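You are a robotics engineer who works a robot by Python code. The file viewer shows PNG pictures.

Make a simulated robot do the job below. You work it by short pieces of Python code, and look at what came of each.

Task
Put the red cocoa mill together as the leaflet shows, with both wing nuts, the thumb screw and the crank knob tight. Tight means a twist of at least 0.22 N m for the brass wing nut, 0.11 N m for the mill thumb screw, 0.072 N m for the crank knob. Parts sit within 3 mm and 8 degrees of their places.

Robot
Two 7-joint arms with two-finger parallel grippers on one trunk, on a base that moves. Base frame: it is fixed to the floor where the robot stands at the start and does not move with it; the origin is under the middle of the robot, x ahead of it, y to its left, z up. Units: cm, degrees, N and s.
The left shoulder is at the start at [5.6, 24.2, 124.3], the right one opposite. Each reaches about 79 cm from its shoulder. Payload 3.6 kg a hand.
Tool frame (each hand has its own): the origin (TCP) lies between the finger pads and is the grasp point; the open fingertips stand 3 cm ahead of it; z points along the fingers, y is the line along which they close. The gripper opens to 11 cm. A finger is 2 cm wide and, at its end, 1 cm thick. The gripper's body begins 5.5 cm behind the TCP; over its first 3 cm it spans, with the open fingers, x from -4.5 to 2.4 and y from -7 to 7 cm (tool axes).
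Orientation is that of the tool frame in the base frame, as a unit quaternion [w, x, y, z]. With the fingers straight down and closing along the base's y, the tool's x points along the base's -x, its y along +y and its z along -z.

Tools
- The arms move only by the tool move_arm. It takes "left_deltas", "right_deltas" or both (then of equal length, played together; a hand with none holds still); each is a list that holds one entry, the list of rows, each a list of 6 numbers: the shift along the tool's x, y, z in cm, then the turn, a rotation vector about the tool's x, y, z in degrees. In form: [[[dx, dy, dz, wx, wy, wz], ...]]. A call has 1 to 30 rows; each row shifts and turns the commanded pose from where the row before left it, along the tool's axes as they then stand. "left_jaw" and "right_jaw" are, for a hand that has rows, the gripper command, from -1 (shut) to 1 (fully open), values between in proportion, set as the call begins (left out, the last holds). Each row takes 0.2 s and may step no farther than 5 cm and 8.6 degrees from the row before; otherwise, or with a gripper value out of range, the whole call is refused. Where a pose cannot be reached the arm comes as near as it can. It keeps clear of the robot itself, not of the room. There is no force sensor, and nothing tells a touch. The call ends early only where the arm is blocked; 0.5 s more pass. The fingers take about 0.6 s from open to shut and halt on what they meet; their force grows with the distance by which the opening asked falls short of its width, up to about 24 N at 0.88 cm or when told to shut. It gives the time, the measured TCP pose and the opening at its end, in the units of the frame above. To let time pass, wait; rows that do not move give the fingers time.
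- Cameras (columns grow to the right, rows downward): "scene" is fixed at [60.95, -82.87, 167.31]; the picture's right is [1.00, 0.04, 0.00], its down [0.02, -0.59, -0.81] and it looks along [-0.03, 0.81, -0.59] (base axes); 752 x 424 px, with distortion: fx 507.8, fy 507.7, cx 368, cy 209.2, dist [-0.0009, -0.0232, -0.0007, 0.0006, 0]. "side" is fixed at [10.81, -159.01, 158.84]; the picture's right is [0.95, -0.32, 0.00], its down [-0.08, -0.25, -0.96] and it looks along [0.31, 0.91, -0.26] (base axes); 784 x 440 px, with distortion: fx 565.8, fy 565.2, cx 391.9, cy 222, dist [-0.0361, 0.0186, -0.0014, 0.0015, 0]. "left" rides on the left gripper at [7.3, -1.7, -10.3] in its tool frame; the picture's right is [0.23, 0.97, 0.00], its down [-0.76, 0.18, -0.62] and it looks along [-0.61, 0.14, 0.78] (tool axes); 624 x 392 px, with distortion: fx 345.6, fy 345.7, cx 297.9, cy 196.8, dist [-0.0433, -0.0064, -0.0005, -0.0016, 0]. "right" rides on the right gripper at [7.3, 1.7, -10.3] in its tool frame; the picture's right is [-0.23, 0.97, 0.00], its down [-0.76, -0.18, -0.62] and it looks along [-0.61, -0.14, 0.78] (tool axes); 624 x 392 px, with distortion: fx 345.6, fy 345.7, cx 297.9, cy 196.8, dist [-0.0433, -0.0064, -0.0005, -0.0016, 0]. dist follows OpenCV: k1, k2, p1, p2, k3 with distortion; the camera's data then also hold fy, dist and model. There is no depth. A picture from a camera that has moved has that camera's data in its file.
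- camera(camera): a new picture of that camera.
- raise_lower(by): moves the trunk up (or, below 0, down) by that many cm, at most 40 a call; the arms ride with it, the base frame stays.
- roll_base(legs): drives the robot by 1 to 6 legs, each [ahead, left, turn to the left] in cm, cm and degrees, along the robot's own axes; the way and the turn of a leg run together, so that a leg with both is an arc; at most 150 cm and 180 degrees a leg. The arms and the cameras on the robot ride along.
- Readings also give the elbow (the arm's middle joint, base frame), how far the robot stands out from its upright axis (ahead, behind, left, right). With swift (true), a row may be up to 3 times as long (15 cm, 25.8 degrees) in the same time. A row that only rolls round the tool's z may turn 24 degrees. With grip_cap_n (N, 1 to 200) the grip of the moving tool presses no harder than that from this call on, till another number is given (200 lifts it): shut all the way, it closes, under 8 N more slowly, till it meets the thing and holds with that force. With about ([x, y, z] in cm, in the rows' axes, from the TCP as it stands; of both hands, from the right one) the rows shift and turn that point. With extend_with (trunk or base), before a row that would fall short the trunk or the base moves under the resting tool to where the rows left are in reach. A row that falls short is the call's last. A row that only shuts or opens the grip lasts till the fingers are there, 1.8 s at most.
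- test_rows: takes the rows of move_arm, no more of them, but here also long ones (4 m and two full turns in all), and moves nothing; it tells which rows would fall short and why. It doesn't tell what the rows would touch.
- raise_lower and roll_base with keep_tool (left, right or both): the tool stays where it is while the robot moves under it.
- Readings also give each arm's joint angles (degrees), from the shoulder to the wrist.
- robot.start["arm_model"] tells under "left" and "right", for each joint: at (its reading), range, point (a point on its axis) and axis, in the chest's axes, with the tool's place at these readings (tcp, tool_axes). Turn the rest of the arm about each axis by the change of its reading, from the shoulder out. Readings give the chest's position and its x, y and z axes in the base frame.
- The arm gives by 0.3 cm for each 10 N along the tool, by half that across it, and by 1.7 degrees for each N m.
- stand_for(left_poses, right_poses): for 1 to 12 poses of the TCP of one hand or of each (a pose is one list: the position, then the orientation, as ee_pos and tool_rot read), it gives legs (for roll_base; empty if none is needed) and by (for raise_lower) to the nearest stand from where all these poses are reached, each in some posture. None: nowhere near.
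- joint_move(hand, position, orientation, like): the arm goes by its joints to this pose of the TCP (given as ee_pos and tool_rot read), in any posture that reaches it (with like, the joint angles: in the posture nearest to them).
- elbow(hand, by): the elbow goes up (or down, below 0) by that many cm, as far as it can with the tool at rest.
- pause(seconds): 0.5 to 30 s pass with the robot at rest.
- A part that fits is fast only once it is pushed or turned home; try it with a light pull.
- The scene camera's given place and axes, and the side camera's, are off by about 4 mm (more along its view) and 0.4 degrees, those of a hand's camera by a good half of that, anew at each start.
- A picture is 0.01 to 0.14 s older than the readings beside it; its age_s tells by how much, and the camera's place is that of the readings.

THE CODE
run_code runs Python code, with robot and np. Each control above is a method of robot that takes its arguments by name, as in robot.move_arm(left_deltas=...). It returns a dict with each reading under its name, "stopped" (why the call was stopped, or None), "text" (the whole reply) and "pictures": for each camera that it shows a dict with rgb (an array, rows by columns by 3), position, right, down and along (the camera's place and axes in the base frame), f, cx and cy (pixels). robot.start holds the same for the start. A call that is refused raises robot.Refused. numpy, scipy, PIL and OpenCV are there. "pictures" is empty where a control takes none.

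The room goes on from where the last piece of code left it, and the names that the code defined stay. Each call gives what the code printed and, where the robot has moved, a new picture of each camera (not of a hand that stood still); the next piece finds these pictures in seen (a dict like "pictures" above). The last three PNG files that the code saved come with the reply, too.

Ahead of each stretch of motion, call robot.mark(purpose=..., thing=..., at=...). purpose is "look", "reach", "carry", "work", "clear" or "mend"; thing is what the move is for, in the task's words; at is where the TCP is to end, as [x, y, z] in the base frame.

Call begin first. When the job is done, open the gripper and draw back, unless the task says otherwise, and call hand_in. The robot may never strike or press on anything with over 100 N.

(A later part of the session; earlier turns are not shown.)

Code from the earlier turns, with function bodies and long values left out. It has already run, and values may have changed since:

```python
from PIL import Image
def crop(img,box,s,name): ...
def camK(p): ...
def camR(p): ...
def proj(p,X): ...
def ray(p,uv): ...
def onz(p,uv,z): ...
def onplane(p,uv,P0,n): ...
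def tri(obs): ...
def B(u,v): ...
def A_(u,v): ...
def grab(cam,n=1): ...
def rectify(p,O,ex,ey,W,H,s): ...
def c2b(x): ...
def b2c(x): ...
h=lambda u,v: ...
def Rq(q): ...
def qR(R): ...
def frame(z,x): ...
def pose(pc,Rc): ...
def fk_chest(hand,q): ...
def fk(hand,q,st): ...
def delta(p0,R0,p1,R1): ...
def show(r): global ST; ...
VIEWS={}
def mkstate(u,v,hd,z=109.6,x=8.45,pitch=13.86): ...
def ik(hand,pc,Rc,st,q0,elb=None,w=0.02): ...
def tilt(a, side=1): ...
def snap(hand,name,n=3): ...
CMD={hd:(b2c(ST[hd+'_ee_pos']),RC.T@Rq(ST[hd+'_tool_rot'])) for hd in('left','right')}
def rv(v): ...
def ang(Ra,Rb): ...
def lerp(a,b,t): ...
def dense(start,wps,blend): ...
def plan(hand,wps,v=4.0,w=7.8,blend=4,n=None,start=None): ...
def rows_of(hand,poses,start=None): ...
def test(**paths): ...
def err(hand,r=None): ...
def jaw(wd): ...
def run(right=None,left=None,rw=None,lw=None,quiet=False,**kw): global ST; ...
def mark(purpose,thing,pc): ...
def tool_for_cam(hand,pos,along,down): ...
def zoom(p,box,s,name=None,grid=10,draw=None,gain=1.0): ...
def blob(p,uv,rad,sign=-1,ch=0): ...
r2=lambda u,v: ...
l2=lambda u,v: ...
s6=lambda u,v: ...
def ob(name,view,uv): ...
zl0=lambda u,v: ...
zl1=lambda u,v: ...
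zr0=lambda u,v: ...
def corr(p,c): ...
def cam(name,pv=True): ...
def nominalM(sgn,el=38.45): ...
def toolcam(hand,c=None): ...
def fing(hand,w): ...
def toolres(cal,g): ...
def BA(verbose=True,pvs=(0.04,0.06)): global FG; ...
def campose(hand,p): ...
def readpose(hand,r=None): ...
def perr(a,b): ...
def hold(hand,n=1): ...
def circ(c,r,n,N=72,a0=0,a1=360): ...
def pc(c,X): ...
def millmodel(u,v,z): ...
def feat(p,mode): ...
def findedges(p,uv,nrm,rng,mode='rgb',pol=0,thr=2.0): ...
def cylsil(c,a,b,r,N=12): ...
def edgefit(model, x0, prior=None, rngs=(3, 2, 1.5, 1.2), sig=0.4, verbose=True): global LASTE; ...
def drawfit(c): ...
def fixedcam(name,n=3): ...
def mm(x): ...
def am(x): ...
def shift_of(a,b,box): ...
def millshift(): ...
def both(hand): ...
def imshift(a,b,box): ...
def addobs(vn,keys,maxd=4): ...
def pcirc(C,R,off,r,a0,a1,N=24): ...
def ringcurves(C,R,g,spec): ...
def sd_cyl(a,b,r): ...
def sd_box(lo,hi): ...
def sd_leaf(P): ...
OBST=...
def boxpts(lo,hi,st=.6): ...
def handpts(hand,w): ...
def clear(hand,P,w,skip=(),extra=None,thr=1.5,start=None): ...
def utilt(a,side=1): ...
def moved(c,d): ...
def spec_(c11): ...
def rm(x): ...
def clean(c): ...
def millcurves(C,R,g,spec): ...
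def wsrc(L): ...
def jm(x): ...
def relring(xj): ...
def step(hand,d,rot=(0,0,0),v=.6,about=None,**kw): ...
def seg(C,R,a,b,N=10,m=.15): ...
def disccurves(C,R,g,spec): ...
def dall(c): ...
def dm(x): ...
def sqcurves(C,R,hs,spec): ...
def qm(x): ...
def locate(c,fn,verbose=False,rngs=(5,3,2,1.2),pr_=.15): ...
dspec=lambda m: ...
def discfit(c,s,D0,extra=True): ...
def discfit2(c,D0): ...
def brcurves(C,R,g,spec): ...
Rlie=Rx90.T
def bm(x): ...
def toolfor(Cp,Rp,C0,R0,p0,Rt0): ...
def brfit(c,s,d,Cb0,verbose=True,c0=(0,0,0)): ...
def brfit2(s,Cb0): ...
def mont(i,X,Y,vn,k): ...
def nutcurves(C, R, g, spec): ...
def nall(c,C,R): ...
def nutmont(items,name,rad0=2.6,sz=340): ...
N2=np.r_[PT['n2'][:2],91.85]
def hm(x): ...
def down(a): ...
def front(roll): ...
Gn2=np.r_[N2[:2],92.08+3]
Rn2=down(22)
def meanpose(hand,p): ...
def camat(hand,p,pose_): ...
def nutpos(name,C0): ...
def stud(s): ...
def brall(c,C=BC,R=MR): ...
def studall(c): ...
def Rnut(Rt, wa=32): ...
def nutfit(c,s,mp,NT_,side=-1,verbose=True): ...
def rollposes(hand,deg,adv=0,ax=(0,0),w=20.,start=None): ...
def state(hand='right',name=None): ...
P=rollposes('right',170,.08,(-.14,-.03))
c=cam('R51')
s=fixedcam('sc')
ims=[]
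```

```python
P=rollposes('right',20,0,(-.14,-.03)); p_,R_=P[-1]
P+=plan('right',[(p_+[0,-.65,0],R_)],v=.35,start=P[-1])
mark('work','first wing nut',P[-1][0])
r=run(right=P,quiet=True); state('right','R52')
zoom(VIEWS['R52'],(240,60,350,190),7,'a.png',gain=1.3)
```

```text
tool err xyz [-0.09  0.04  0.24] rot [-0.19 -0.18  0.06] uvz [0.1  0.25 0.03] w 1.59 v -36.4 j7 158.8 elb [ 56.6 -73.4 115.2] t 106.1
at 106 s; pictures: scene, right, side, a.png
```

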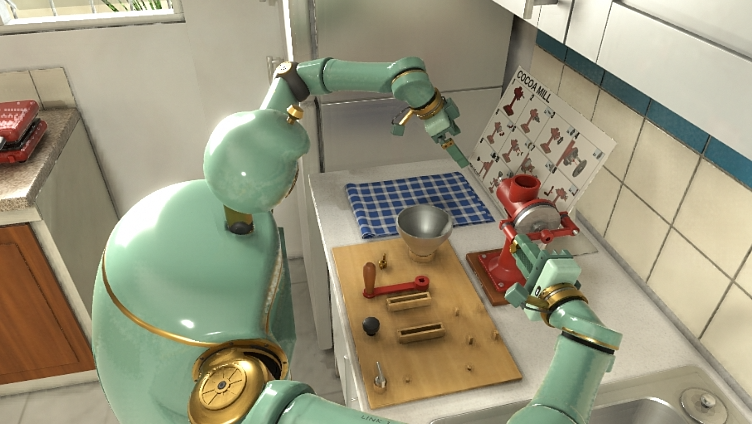

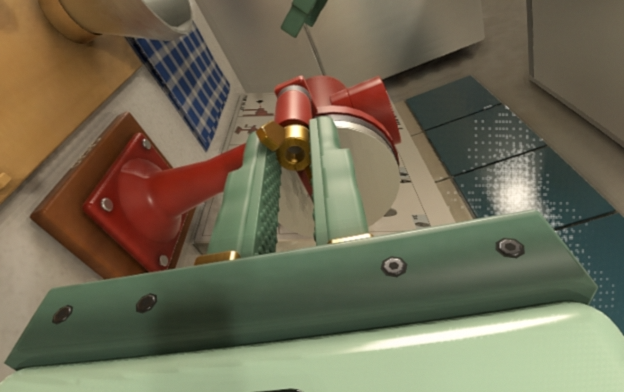

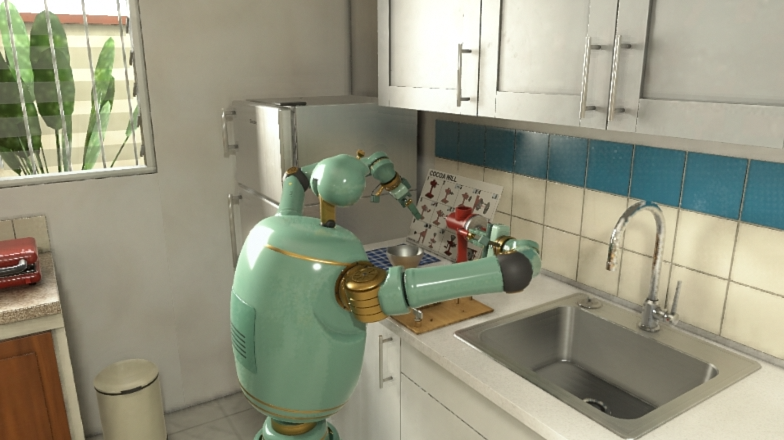

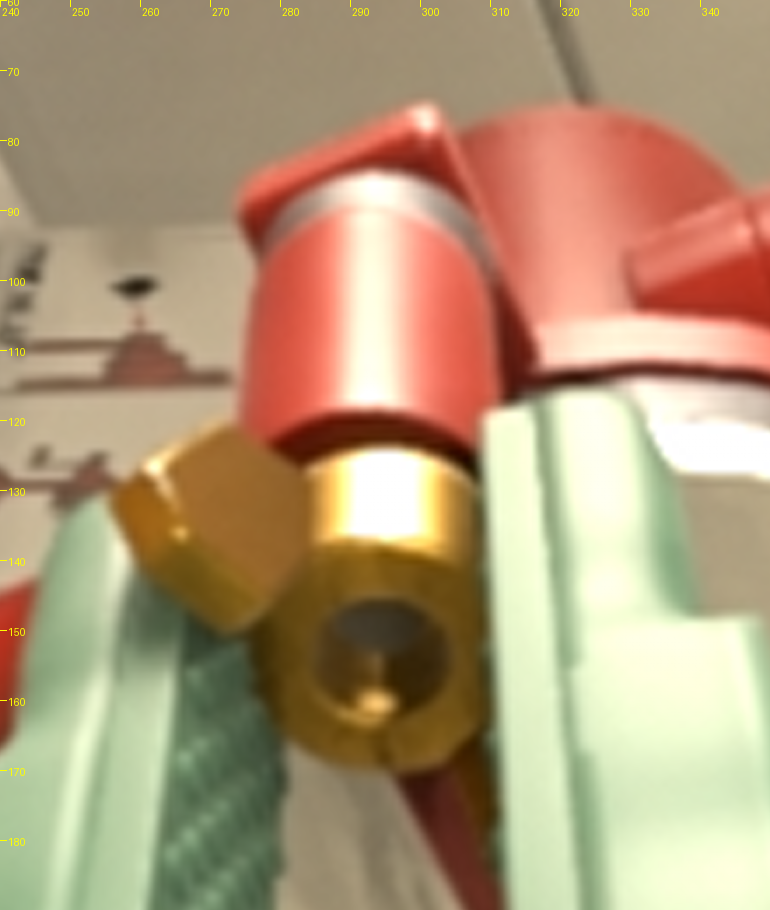

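```python
AX={-1:np.array([78.78,110.03])}
ROLL=280.
def axpose(side,v,roll):
    return (np.array([AX[side][0],v,AX[side][1]]),front(roll))
def rollto(hand,pose_fn,r0,r1,p1,w=22.):
    p0=CMD[hand][0]
    def prof(n): k=np.arange(n); return np.minimum(1,np.minimum((k+1)/2.,(n-k)/2.))
    n=1
    while prof(n).sum()*w<abs(r1-r0): n+=1
    s=np.cumsum(prof(n)); s/=s[-1]
    return [(p0+(np.array(p1)-p0)*t,pose_fn(r0+(r1-r0)*t)) for t in s]
print(ang(CMD['right'][1],front(ROLL)))
def back(side,v,r1,thing,w=5.0):
    global ROLL
    p1=axpose(side,v,r1)[0]; mark('work',thing,p1)
    r=run(right=hold('right',2)+rollto('right',front,ROLL,r1,p1),rw=w,quiet=True); ROLL=r1; return r
def fwd(side,v,r1,thing,close=True,w=22.,**kw):
    global ROLL
    p1=axpose(side,v,r1)[0]; mark('work',thing,p1)
    r=run(right=(hold('right',2) if close else [])+rollto('right',front,ROLL,r1,p1,w),rw=0,quiet=True,**kw); ROLL=r1; return r
back(-1,-36.35,-60,'first wing nut'); state('right','R53')
zoom(VIEWS['R53'],(220,60,370,190),6,'a.png',gain=1.3)
```

```text
4.339438985754403e-14
tool err xyz [-0.04 -0.05 -0.04] rot [-0.46  0.15 -0.17] uvz [ 0.01 -0.04 -0.07] w 4.99 v -36.39 j7 -135.3 elb [ 56.8 -70.   98. ] t 110.6
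at 111 s; pictures: scene, right, side, a.png
```

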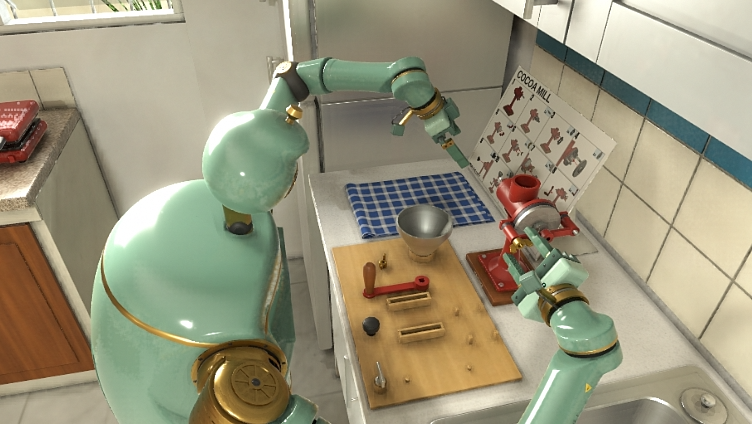

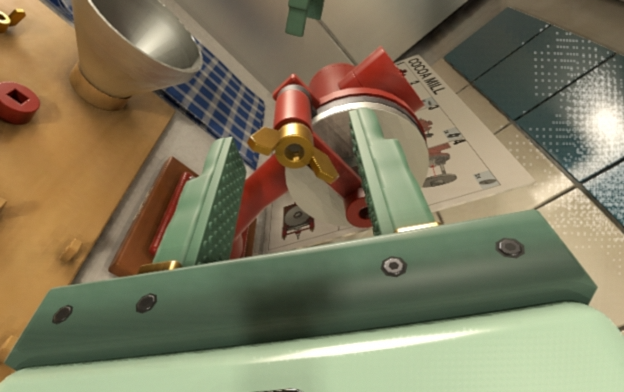

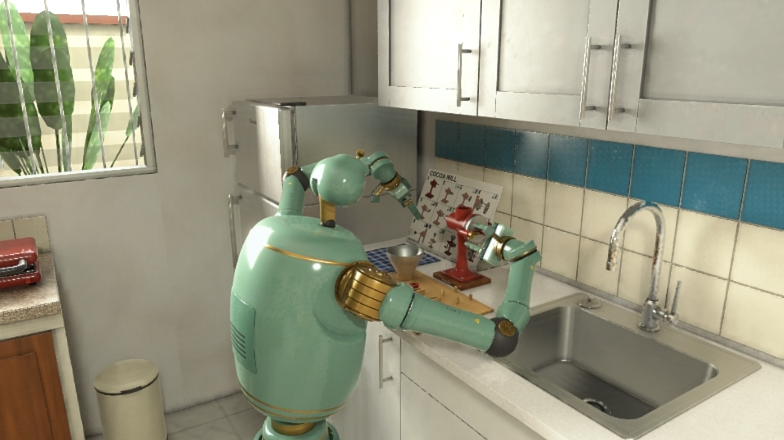

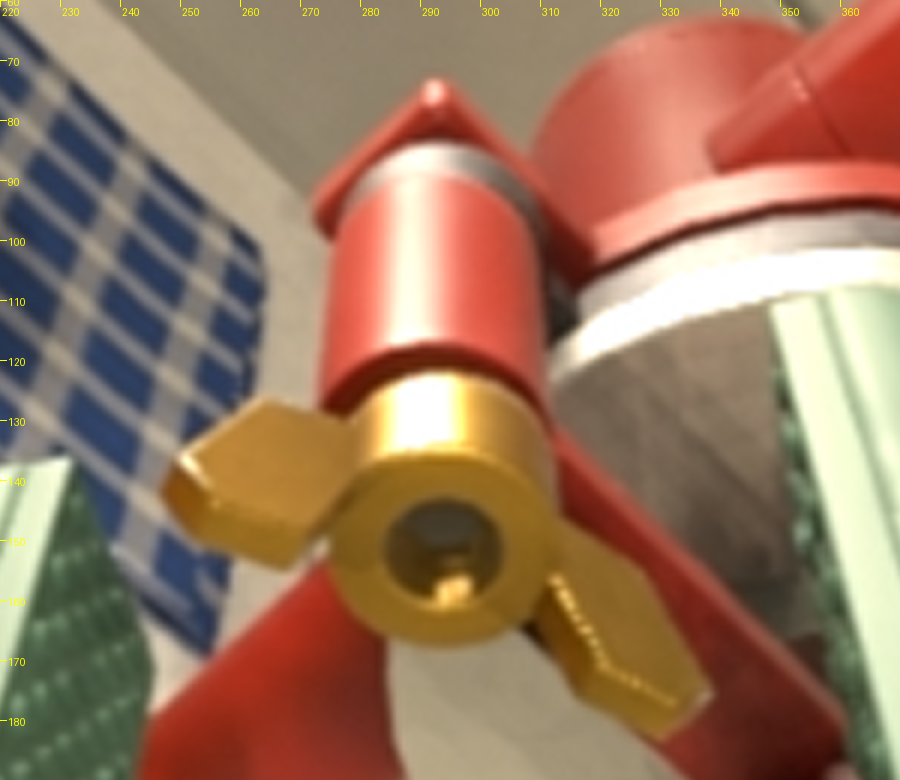

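```python
p1=axpose(-1,-36.25,290)[0]; mark('work','first wing nut',p1)
P=[(CMD['right'][0],front(-66)),(CMD['right'][0],front(-72)),(CMD['right'][0],front(-72))]
P+=rollto('right',front,-72,288,p1)
r=run(right=P,rw=0,quiet=True); ROLL=288.; state('right','R54')
zoom(VIEWS['R54'],(220,60,370,190),6,'a.png',gain=1.3)
```

```text
tool err xyz [-0.08 -0.05 -0.14] rot [ 0.07 -0.    0.14] uvz [ 0.06 -0.14 -0.07] w 1.59 v -36.39 j7 165.0 elb [ 56.5 -73.1 116.1] t 115.3
at 115 s; pictures: scene, right, side, a.png
```

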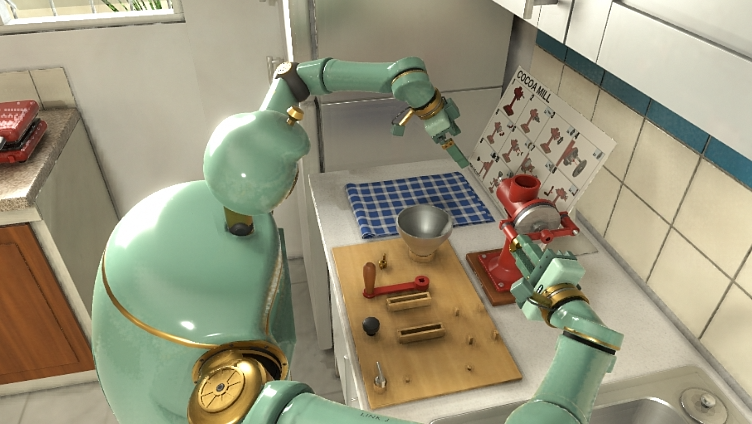

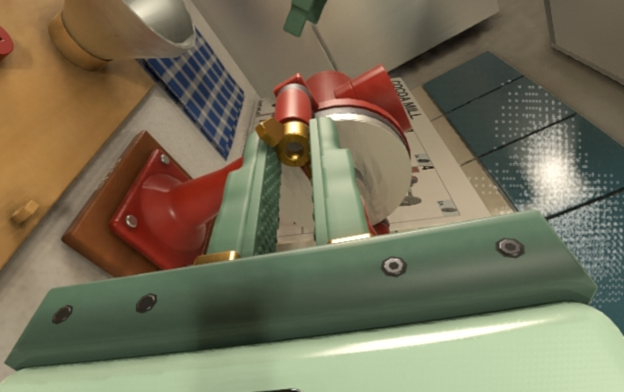

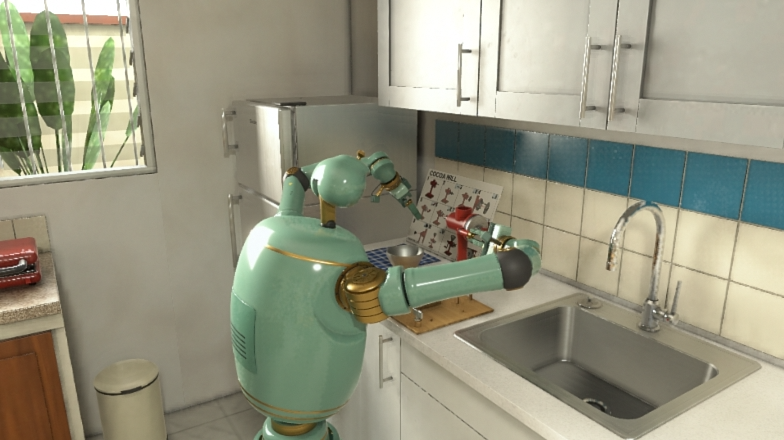

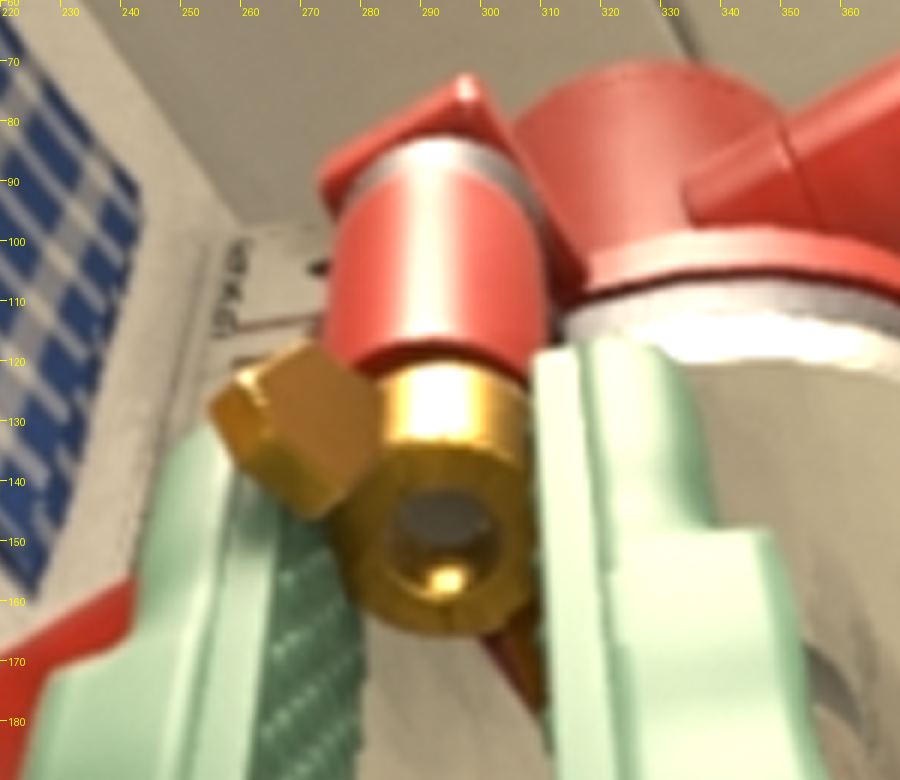

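```python
def gap(name,x0=290,x1=295,y0=108,y1=130):
    a=np.asarray(VIEWS[name]['rgb'],np.float32)[y0:y1,x0:x1].mean(1); 
    r_=a[:,0]; k=np.argmin(r_); lo=r_[k]
    def cross(i0,i1,st):
        hi=r_[min(max(i0+st*5,0),len(r_)-1)]
        seg_=r_[i0::st][:9]; hi=seg_.max(); h=(hi+lo)/2
        j=np.argmax(seg_>h); return i0+st*(j-1+(h-seg_[j-1])/(seg_[j]-seg_[j-1]))
    a0=cross(k,0,-1); a1=cross(k,0,1); print(name,'leg',round(y0+a0,2),'nut',round(y0+a1,2),'gap px',round(a1-a0,2),'dark',round(lo))
for n in('R49','R51','R52','R53','R54'): gap(n)
back(-1,-36.15,-72,'first wing nut'); state('right','R55'); gap('R55')
fwd(-1,-36.03,288,'first wing nut'); state('right','R56'); gap('R56')
zoom(VIEWS['R55'],(220,60,370,190),6,'a.png',gain=1.3)
zoom(VIEWS['R56'],(220,60,370,190),6,'b.png',gain=1.3)
```

```text
R49 leg 118.06 nut 124.44 gap px 6.38 dark 67
R51 leg 117.69 nut 124.44 gap px 6.75 dark 70
R52 leg 118.53 nut 124.44 gap px 5.91 dark 70
R53 leg 117.11 nut 122.41 gap px 5.3 dark 78
R54 leg 116.49 nut 120.84 gap px 4.35 dark 66
tool err xyz [-0.04  0.01 -0.02] rot [-0.26  0.24 -0.28] uvz [ 0.04 -0.02 -0.  ] w 4.98 v -36.17 j7 -146.8 elb [ 56.8 -69.7  98.1] t 120.1
R55 leg 118.77 nut 122.84 gap px 4.07 dark 74
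tool err xyz [-0.05 -0.04  0.03] rot [-0.12  0.17  0.16] uvz [ 0.04  0.03 -0.05] w 1.58 v -36.0 j7 166.4 elb [ 56.9 -72.7 115.4] t 124.9
R56 leg 121.41 nut 124.44 gap px 3.03 dark 75
at 125 s; pictures: scene, right, side, a.png, b.png
```

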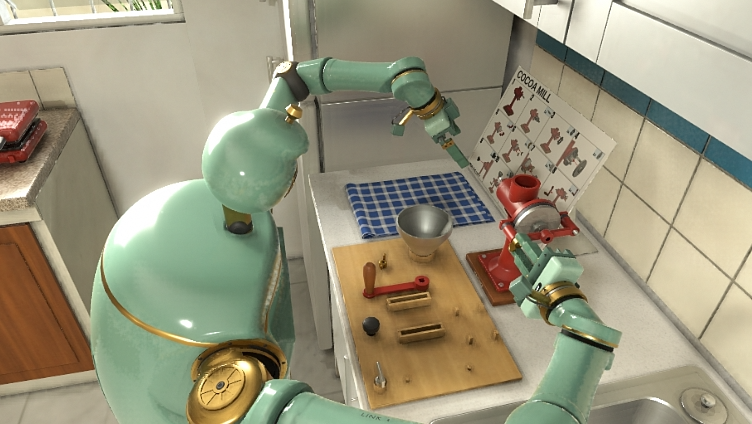

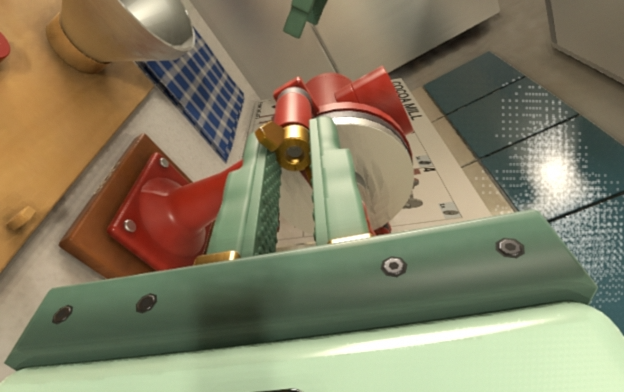

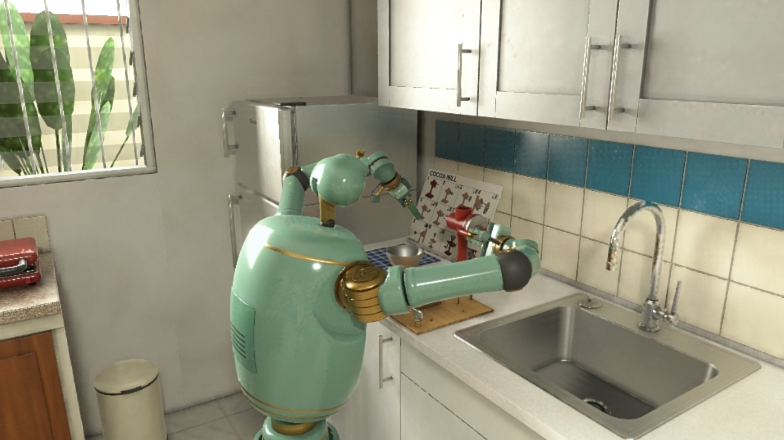

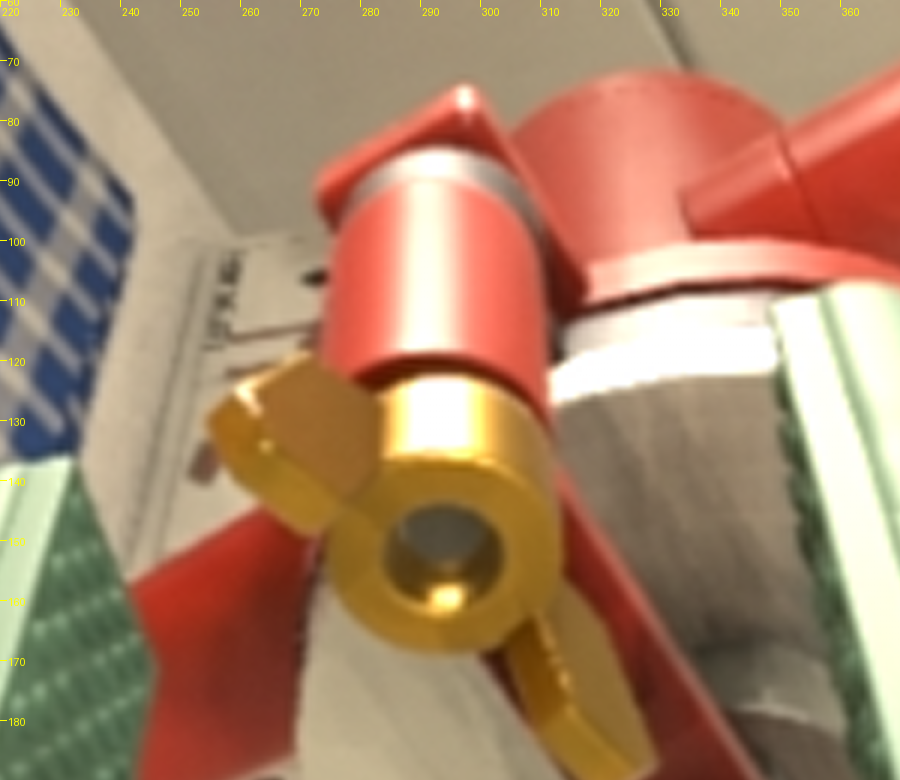

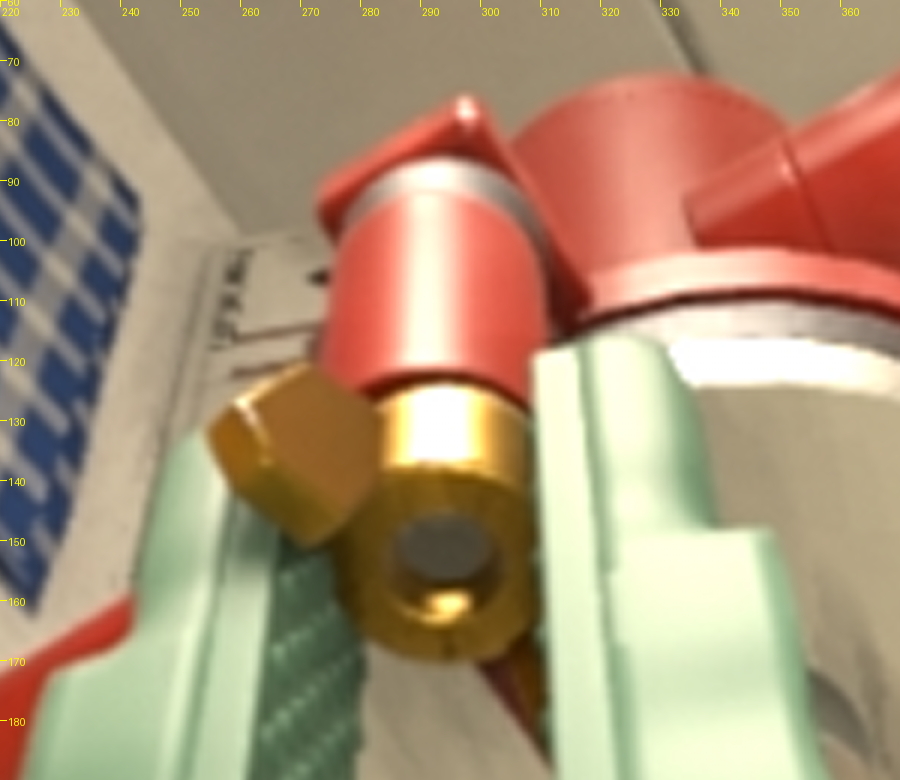

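```python
back(-1,-36.08,-72,'first wing nut'); state('right','R57'); gap('R57')
def tighten(side,v,thing,rmax=288,inc=60,first=None,cap=14,wlim=.12,rlim=.45):
    global ROLL
    w0=None; k=0
    while ROLL<rmax-1:
        r1=min(rmax,ROLL+(first if (k==0 and first) else inc)); p1=axpose(side,v,r1)[0]; mark('work',thing,p1)
        P=(hold('right',3) if k==0 and ST['right_gripper_width']>3 else [])+rollto('right',front,ROLL,r1,p1,15.)
        run(right=P,rw=0,quiet=True,grip_cap_n=cap); ROLL=r1; k+=1
        print(ROLL,end=' '); b=state('right'); rz=(CMD['right'][1].T@b[3:])[2]
        if ST['right_gripper_width']>1.66+wlim or rz<-rlim: print('resistance'); return True
    return False
tighten(-1,-36.03,'first wing nut',first=120)
snap('right','R58'); gap('R58')
zoom(VIEWS['R58'],(220,60,370,190),6,'b.png',gain=1.3)
```

```text
tool err xyz [-0.02  0.07  0.12] rot [-0.38  0.07 -0.36] uvz [0.04 0.12 0.06] w 5.03 v -35.96 j7 -146.2 elb [ 56.9 -69.4  97.8] t 129.6
R57 leg 123.32 nut 126.22 gap px 2.91 dark 73
48 tool err xyz [0.04 0.02 0.2 ] rot [ 0.07  0.29 -0.21] uvz [0.04 0.2  0.01] w 1.59 v -35.83 j7 -33.4 elb [ 56.9 -72.  101.7] t 133.6
108 tool err xyz [0.08 0.06 0.17] rot [ 0.13 -0.01 -0.18] uvz [ 0.06  0.17 -0.08] w 1.59 v -35.86 j7 19.5 elb [ 56.8 -72.9 104.6] t 134.9
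168 tool err xyz [ 0.02 -0.05  0.18] rot [-0.03 -0.23  0.07] uvz [ 0.05  0.18 -0.01] w 1.59 v -35.85 j7 70.6 elb [ 56.7 -73.6 108. ] t 136.2
228 tool err xyz [0.03 0.04 0.22] rot [-0.24 -0.11  0.12] uvz [-0.05  0.22  0.01] w 1.59 v -35.81 j7 118.3 elb [ 56.9 -73.7 111.7] t 137.6
288 tool err xyz [ 0.  -0.   0.2] rot [-0.11 -0.04  0.19] uvz [-0.01  0.2  -0.  ] w 1.59 v -35.83 j7 165.1 elb [ 56.5 -72.4 115.9] t 139.1
R58 leg 122.66 nut 125.08 gap px 2.41 dark 101
at 139 s; pictures: scene, side, b.png
```

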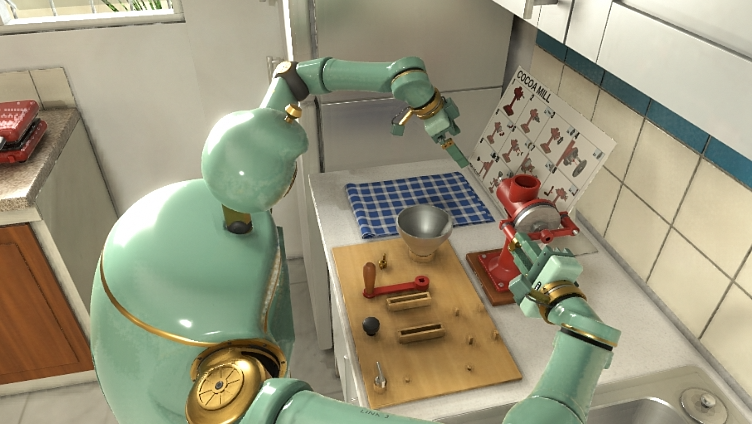

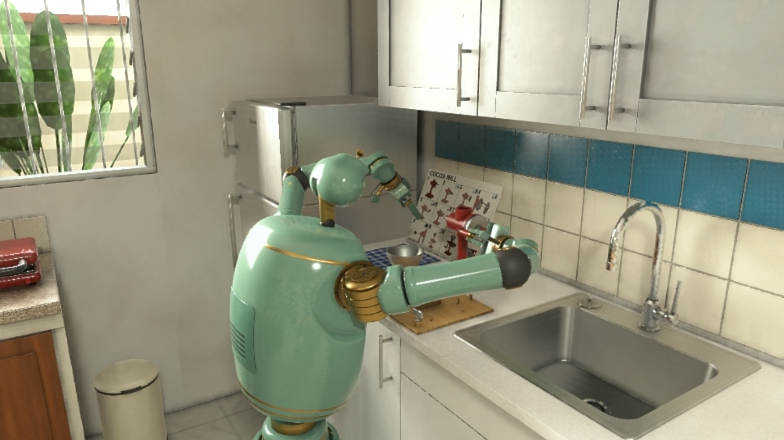

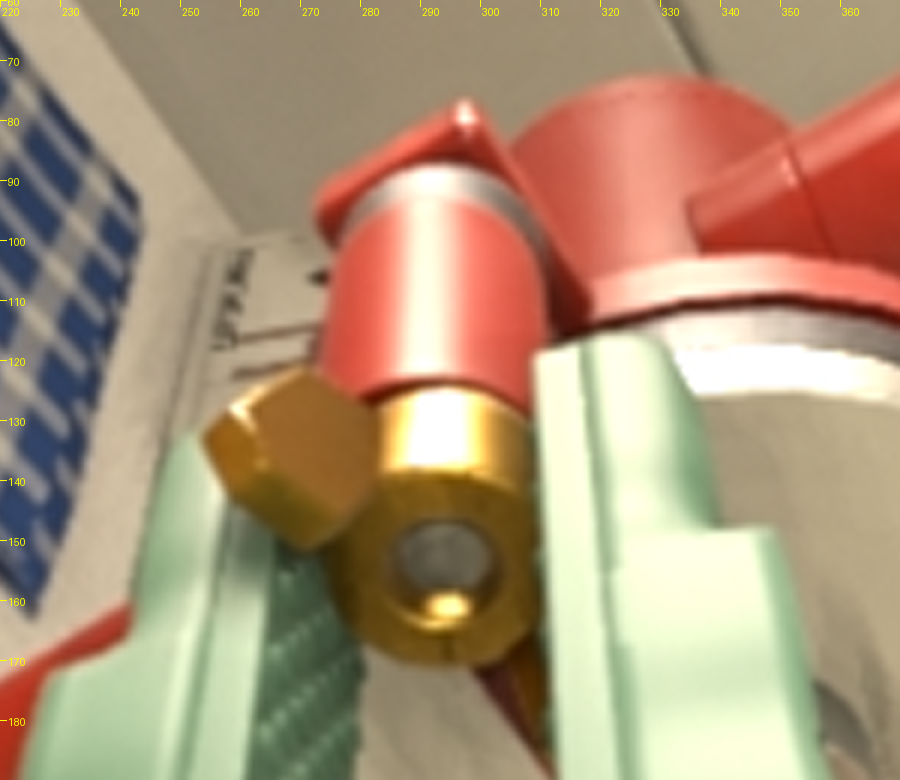

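```python
back(-1,-36.2,-72,'first wing nut'); state('right','R59'); gap('R59')
tighten(-1,-36.15,'first wing nut',first=60,inc=50)
snap('right','R60'); gap('R60')
zoom(VIEWS['R60'],(220,60,370,190),6,'b.png',gain=1.3)
```

```text
tool err xyz [-0.03 -0.    0.19] rot [-0.38  0.04 -0.41] uvz [ 0.03  0.19 -0.01] w 5.02 v -36.01 j7 -146.5 elb [ 57.  -69.5  98. ] t 143.7
R59 leg 120.81 nut 123.29 gap px 2.48 dark 105
-12 tool err xyz [ 0.06 -0.03  0.07] rot [-0.18  0.04 -1.15] uvz [-0.04  0.07  0.05] w 1.77 v -36.08 j7 -89.7 elb [ 56.9 -71.4  99.4] t 147.2
resistance
R60 leg 121.18 nut 123.2 gap px 2.03 dark 148
at 147 s; pictures: scene, right, side, b.png
```

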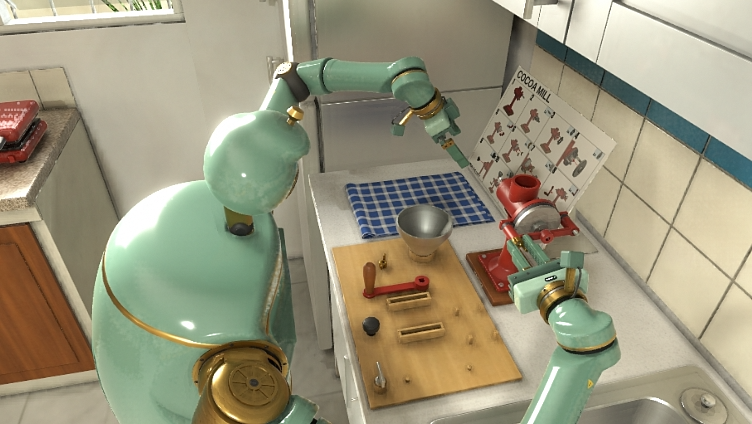

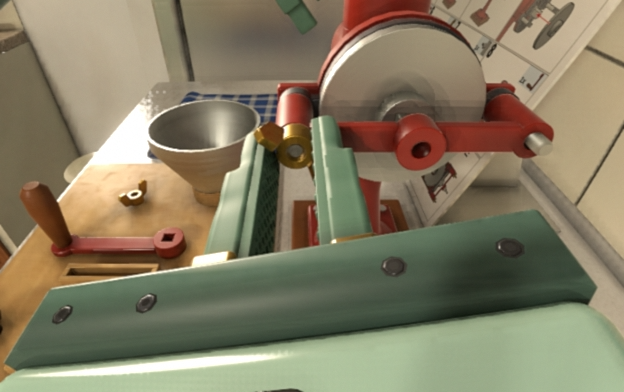

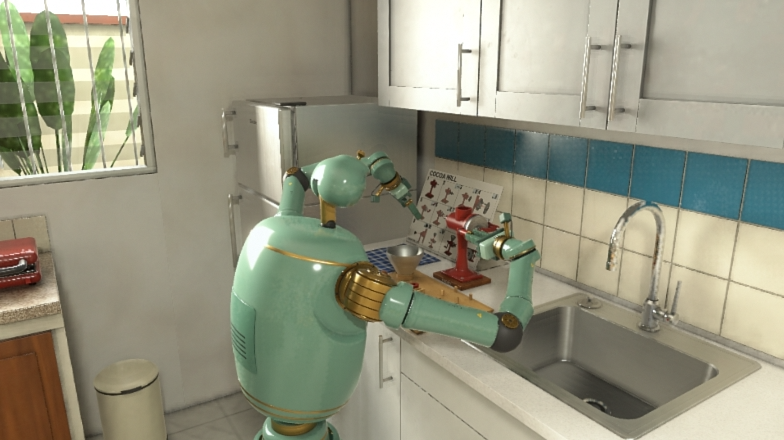

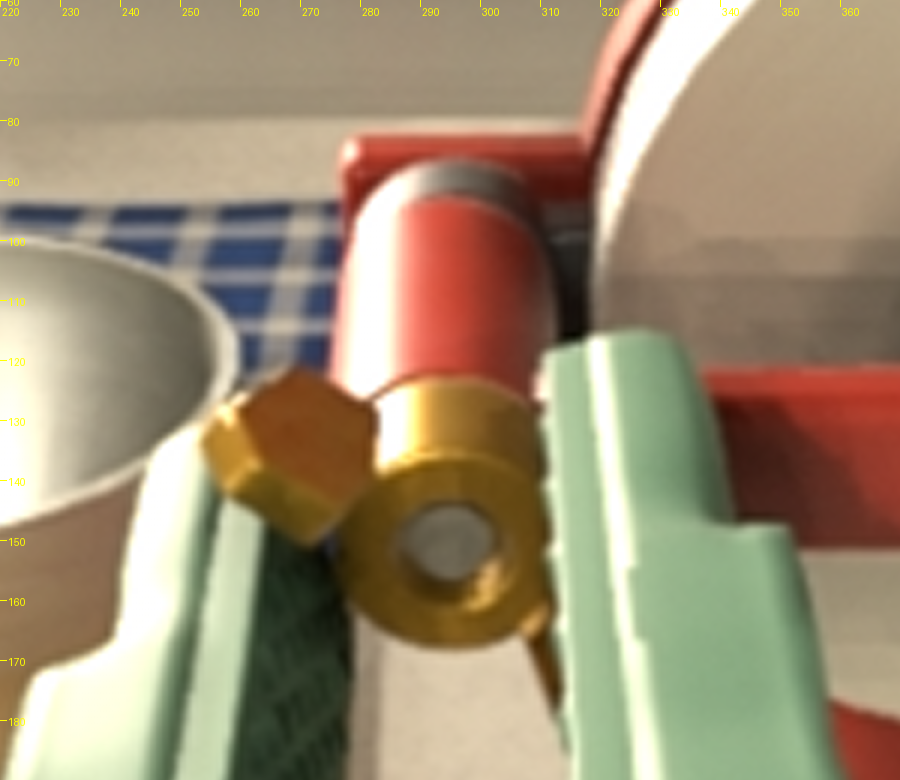

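```python
print(OBST.keys(), N2, Gn2)
for k in range(3): print((CMD['right'][1].T@both('right')[3:]).round(2))
A=CMD['right']; B=(np.array([Gn2[0],Gn2[1],99.0]),Rn2)
print(ang(A[1],Rn2))
wps=[(A[0]+[-.3,-4.5,.2],A[1]),(np.array([68,-37,112.]),lerp(A,B,.42)[1]),(np.array([59.5,-19,107.5]),lerp(A,B,.95)[1]),(np.array([Gn2[0],Gn2[1],104.]),Rn2),B]
P=hold('right',2)+plan('right',wps,blend=5)
print(len(P)); test(right=P); clear('right',P,4.6,thr=2.5)
```

```text
dict_keys(['counter', 'board', 'wall', 'cab', 'fridge', 'leaf', 'millbase', 'column', 'barrel', 'boss', 'tail', 'flange', 'throat', 'ears', 'stud1', 'stud2', 'augsq', 'ringslot', 'discslot', 'thumb', 'knob', 'handle', 'crank', 'n2', 'hopper', 'hopper2', 'tap', 'ringon', 'ringonears', 'discon', 'hubon', 'leg1', 'leg2', 'bar', 'bboss', 'leftarm', 'lefthand', 'leftcam', 'chest', 'head']) [ 59.53 -14.97  91.85] [ 59.53 -14.97  95.08]
[-0.18  0.04 -1.15]
[-0.18  0.04 -1.15]
[-0.18  0.04 -1.15]
114.5127200773499
21
{'right': 21} every row is in reach
clear {('finger', 'stud1'): (1.83, 0.0), ('finger', 'augsq'): (1.78, 1.5), ('finger', 'hubon'): (2.09, 0.0), ('finger', 'leg1'): (1.46, 0.0), ('finger', 'bar'): (0.47, 1.5), ('finger', 'bboss'): (1.02, 1.5), ('finger', 'hopper'): (2.3, 19.5), ('finger', 'n2'): (2.02, 20.5)}
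at 147 s; pictures: scene, side
```

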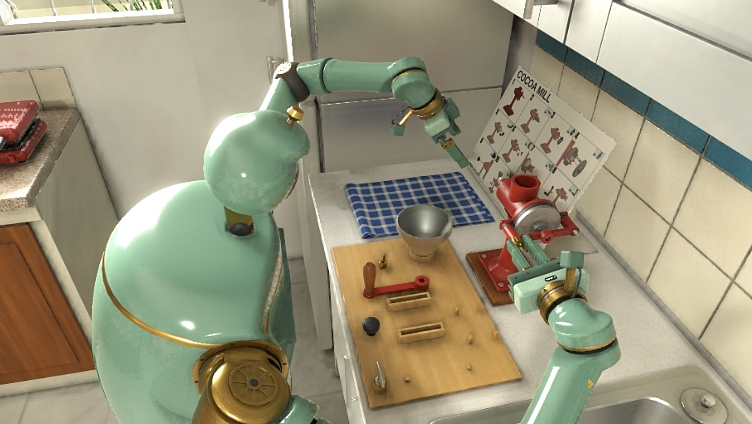

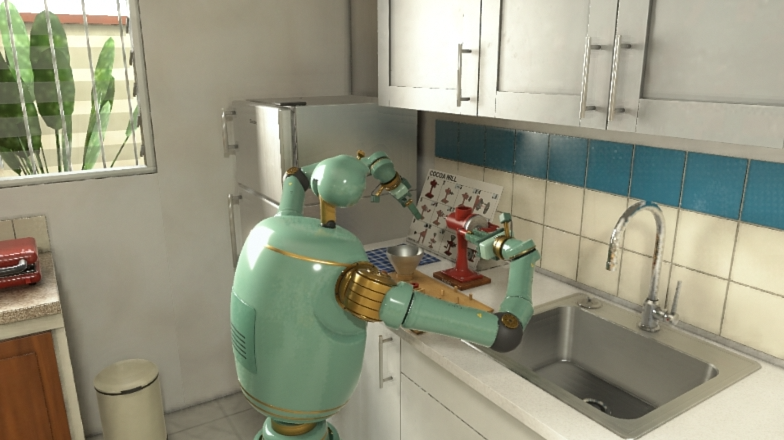

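```python
def cylobst(a,b,r):
    a=np.array(a,float);b=np.array(b,float); L=np.linalg.norm(b-a); d=(b-a)/L
    def f(Y):
        t=(Y-a)@d; q=np.linalg.norm(Y-a-np.outer(t,d),axis=1); dx=np.maximum(-t,t-L); dr=q-r
        return np.where((dx<0)&(dr<0),np.maximum(dx,dr),np.hypot(np.maximum(dx,0),np.maximum(dr,0)))
    return f
OBST['n1on']=cylobst([78.78,-32.68,110.05],[78.78,-34.7,110.05],2.05)
wps[0]=(A[0]+[0,-5,0],A[1])
P=plan('right',wps,blend=5); clear('right',P[2:],3.3,thr=2,start=P[1]); print([np.round(p[0],1).tolist() for p in P[:4]])
mark('reach','second wing nut',Gn2)
r=run(right=hold('right',2)+P,rw=3.3); state('right','R61')
C2,mp=nutpos('R61',N2); print(C2,N2)
c=camat('right',VIEWS['R61'],mp)
def Rlying(a): return rv([0,0,a])@Rlie
zoom(c,(230,50,370,170),7,'a.png',draw=nall(c,C2,Rlying(62.7)))
```

```text
clear {('finger', 'n1on'): (1.81, 2.5)}
[[78.8, -37.7, 110.0], [78.1, -40.3, 110.2], [76.3, -40.2, 110.5], [74.6, -39.5, 110.8]]
right t 152.1 tcp [ 59.47 -14.59  98.92] err [-0.06  0.39 -0.08] [ 0.02 -0.34  0.09] w 3.29 q [128.0, -17.1, -96.2, 78.8, -95.0, 98.5, 40.3] elb [ 58.03 -43.74 120.77]
tool err xyz [ 0.14 -0.34  0.09] rot [-0.06  0.2  -0.08] uvz [ 0.    0.36 -0.09] w 3.29 v -14.61 j7 40.3 elb [ 58.  -43.7 120.8] t 152.1
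[ 59.64 -14.94  91.85] [ 59.53 -14.97  91.85]
at 152 s; pictures: scene, right, side, a.png
```

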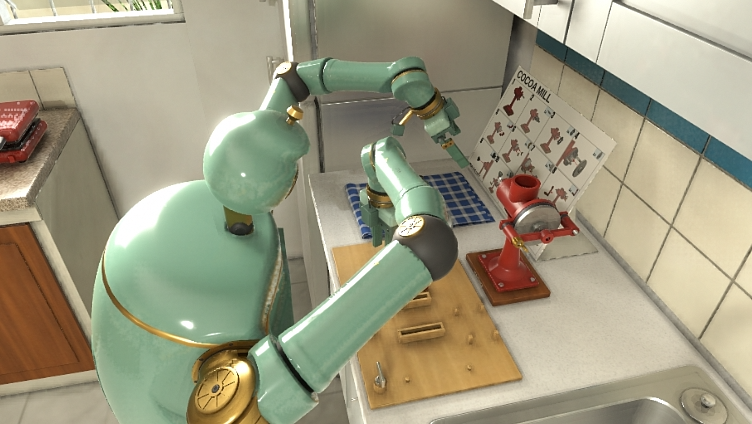

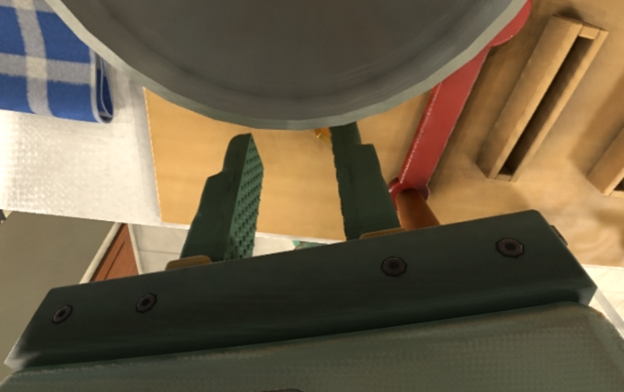

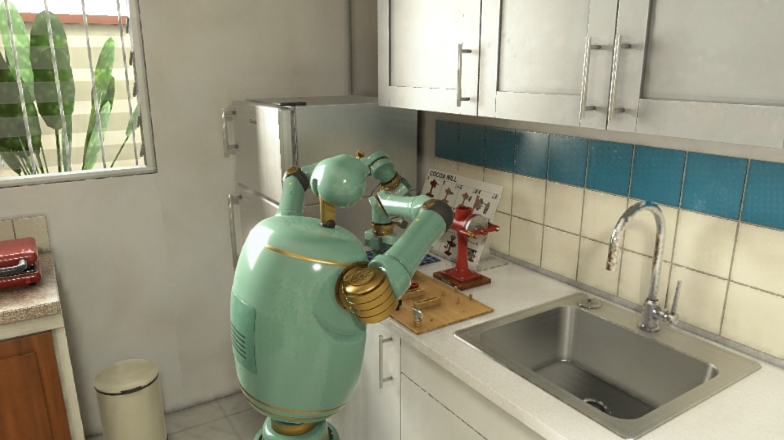

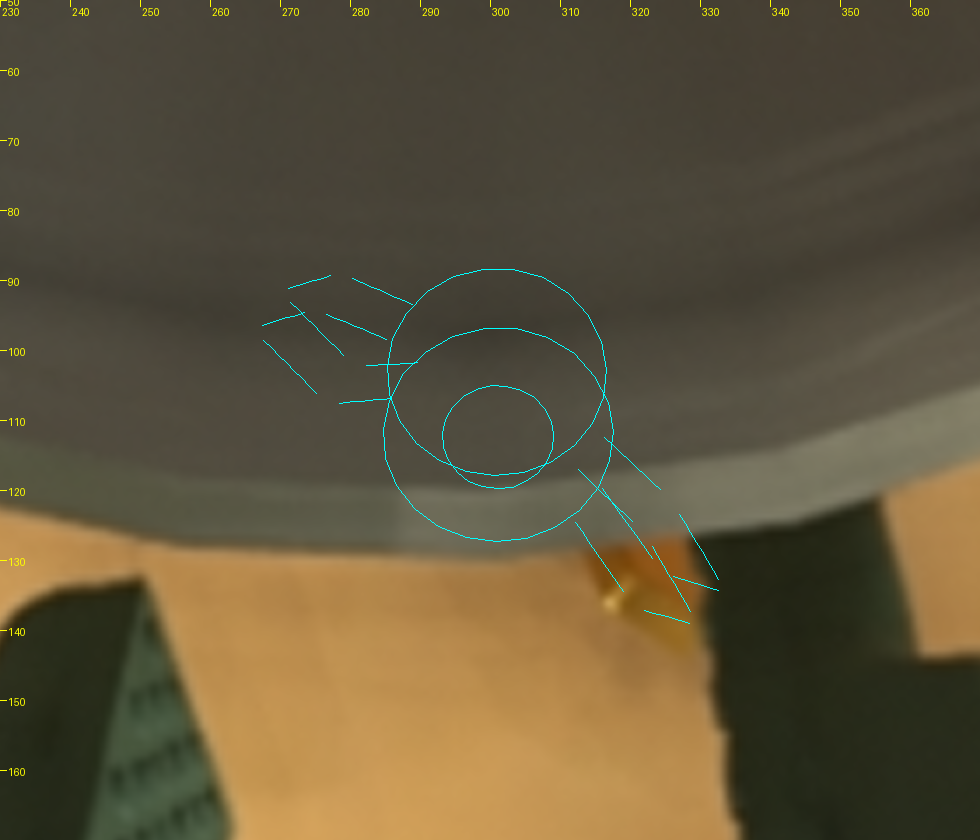

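```python
def hcirc(C,r,a0,a1,N=30): t=np.radians(np.linspace(a0,a1,N)); return np.c_[C[0]+r*np.cos(t),C[1]+r*np.sin(t),np.full(N,C[2])]
s=fixedcam('sc')
zoom(c,(0,0,624,200),2,'a.png',draw=[(pc(c,hcirc((68.75,-13.15,101.5),5.95,120,270)),(0,255,255),'line')]+nall(c,N2,Rlying(62.7)))
print(ST['text'])
zoom(s,(470,190,590,270),10,'b.png')
```

```text
clock: 152.1
left_ee_pos: [77.06, 19.99, 111.75]
left_tool_rot: [0.306, -0.006, 0.949, 0.073]
left_gripper_width: 11.01
left_joint angles: [149.1, 59.1, -114.9, 104.8, -115.1, 85.5, -172.8]
left_elbow: [39.96, 28.66, 121.41]
right_ee_pos: [61.23, 0.02, 98.92]
right_tool_rot: [0.0, 0.951, 0.308, 0.003]
right_gripper_width: 3.29
right_joint angles: [128.0, -17.1, -96.2, 78.8, -95.0, 98.5, 40.3]
right_elbow: [66.79, -28.63, 120.77]
right joints allow a turn about the tool's z of: [130.0, -210.0]
trunk travel left (down, up): [-21.0, 55.3]
robot x, y, heading: [27.9, -25.27, 13.4]
stands out: [62.0, 31.9, 57.0, 30.8]
chest position: [36.37, -23.18, 109.65]
chest axes: [[0.9441, 0.2258, -0.2404], [-0.2326, 0.9726, -0.0002], [0.2338, 0.0561, 0.9707]]
at 152 s; pictures: a.png, b.png
```

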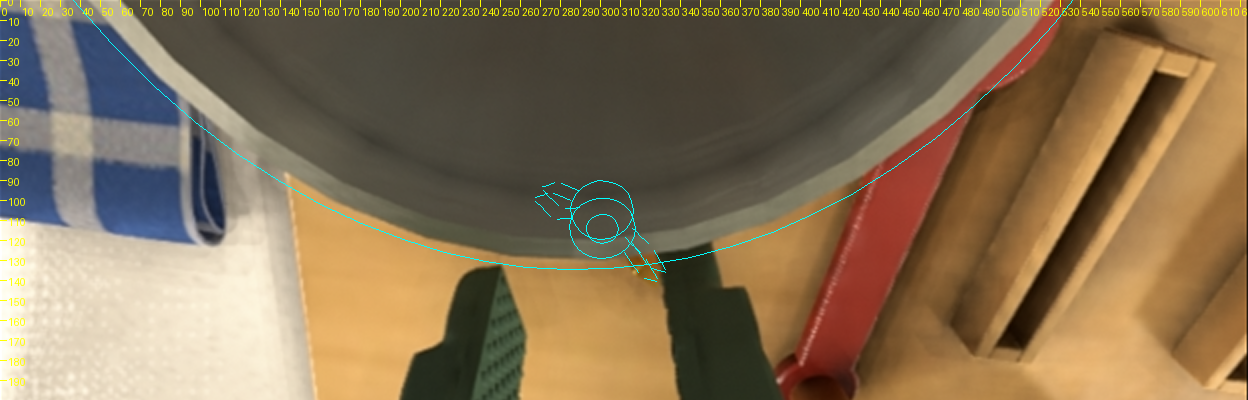

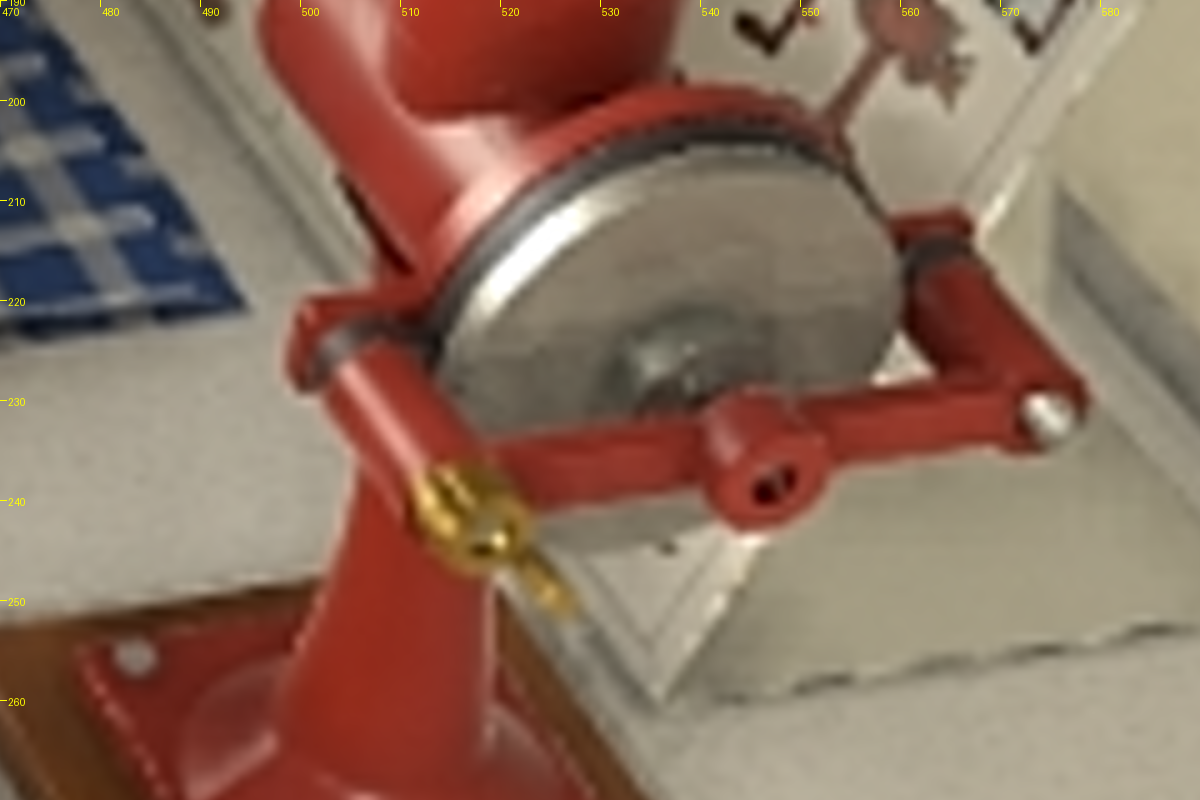

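```python
G=Gn2+[0,-.15,0.03]
mark('reach','second wing nut',G)
r=run(right=plan('right',[(G+[0,0,2.5],Rn2),(G,Rn2)],v=1.3,blend=1)); state('right','R62')
```

```text
right t 153.4 tcp [ 59.5  -14.95  95.1 ] err [-0.03  0.17 -0.01] [ 0.02 -0.34  0.09] w 3.29 q [123.9, -16.9, -98.8, 81.7, -97.1, 94.4, 44.2] elb [ 58.84 -43.54 118.59]
tool err xyz [-0.08 -0.15 -0.01] rot [-0.07  0.22 -0.12] uvz [-0.13  0.11  0.01] w 3.29 v -15.01 j7 44.2 elb [ 58.8 -43.5 118.6] t 153.4
at 153 s; pictures: scene, right, side
```

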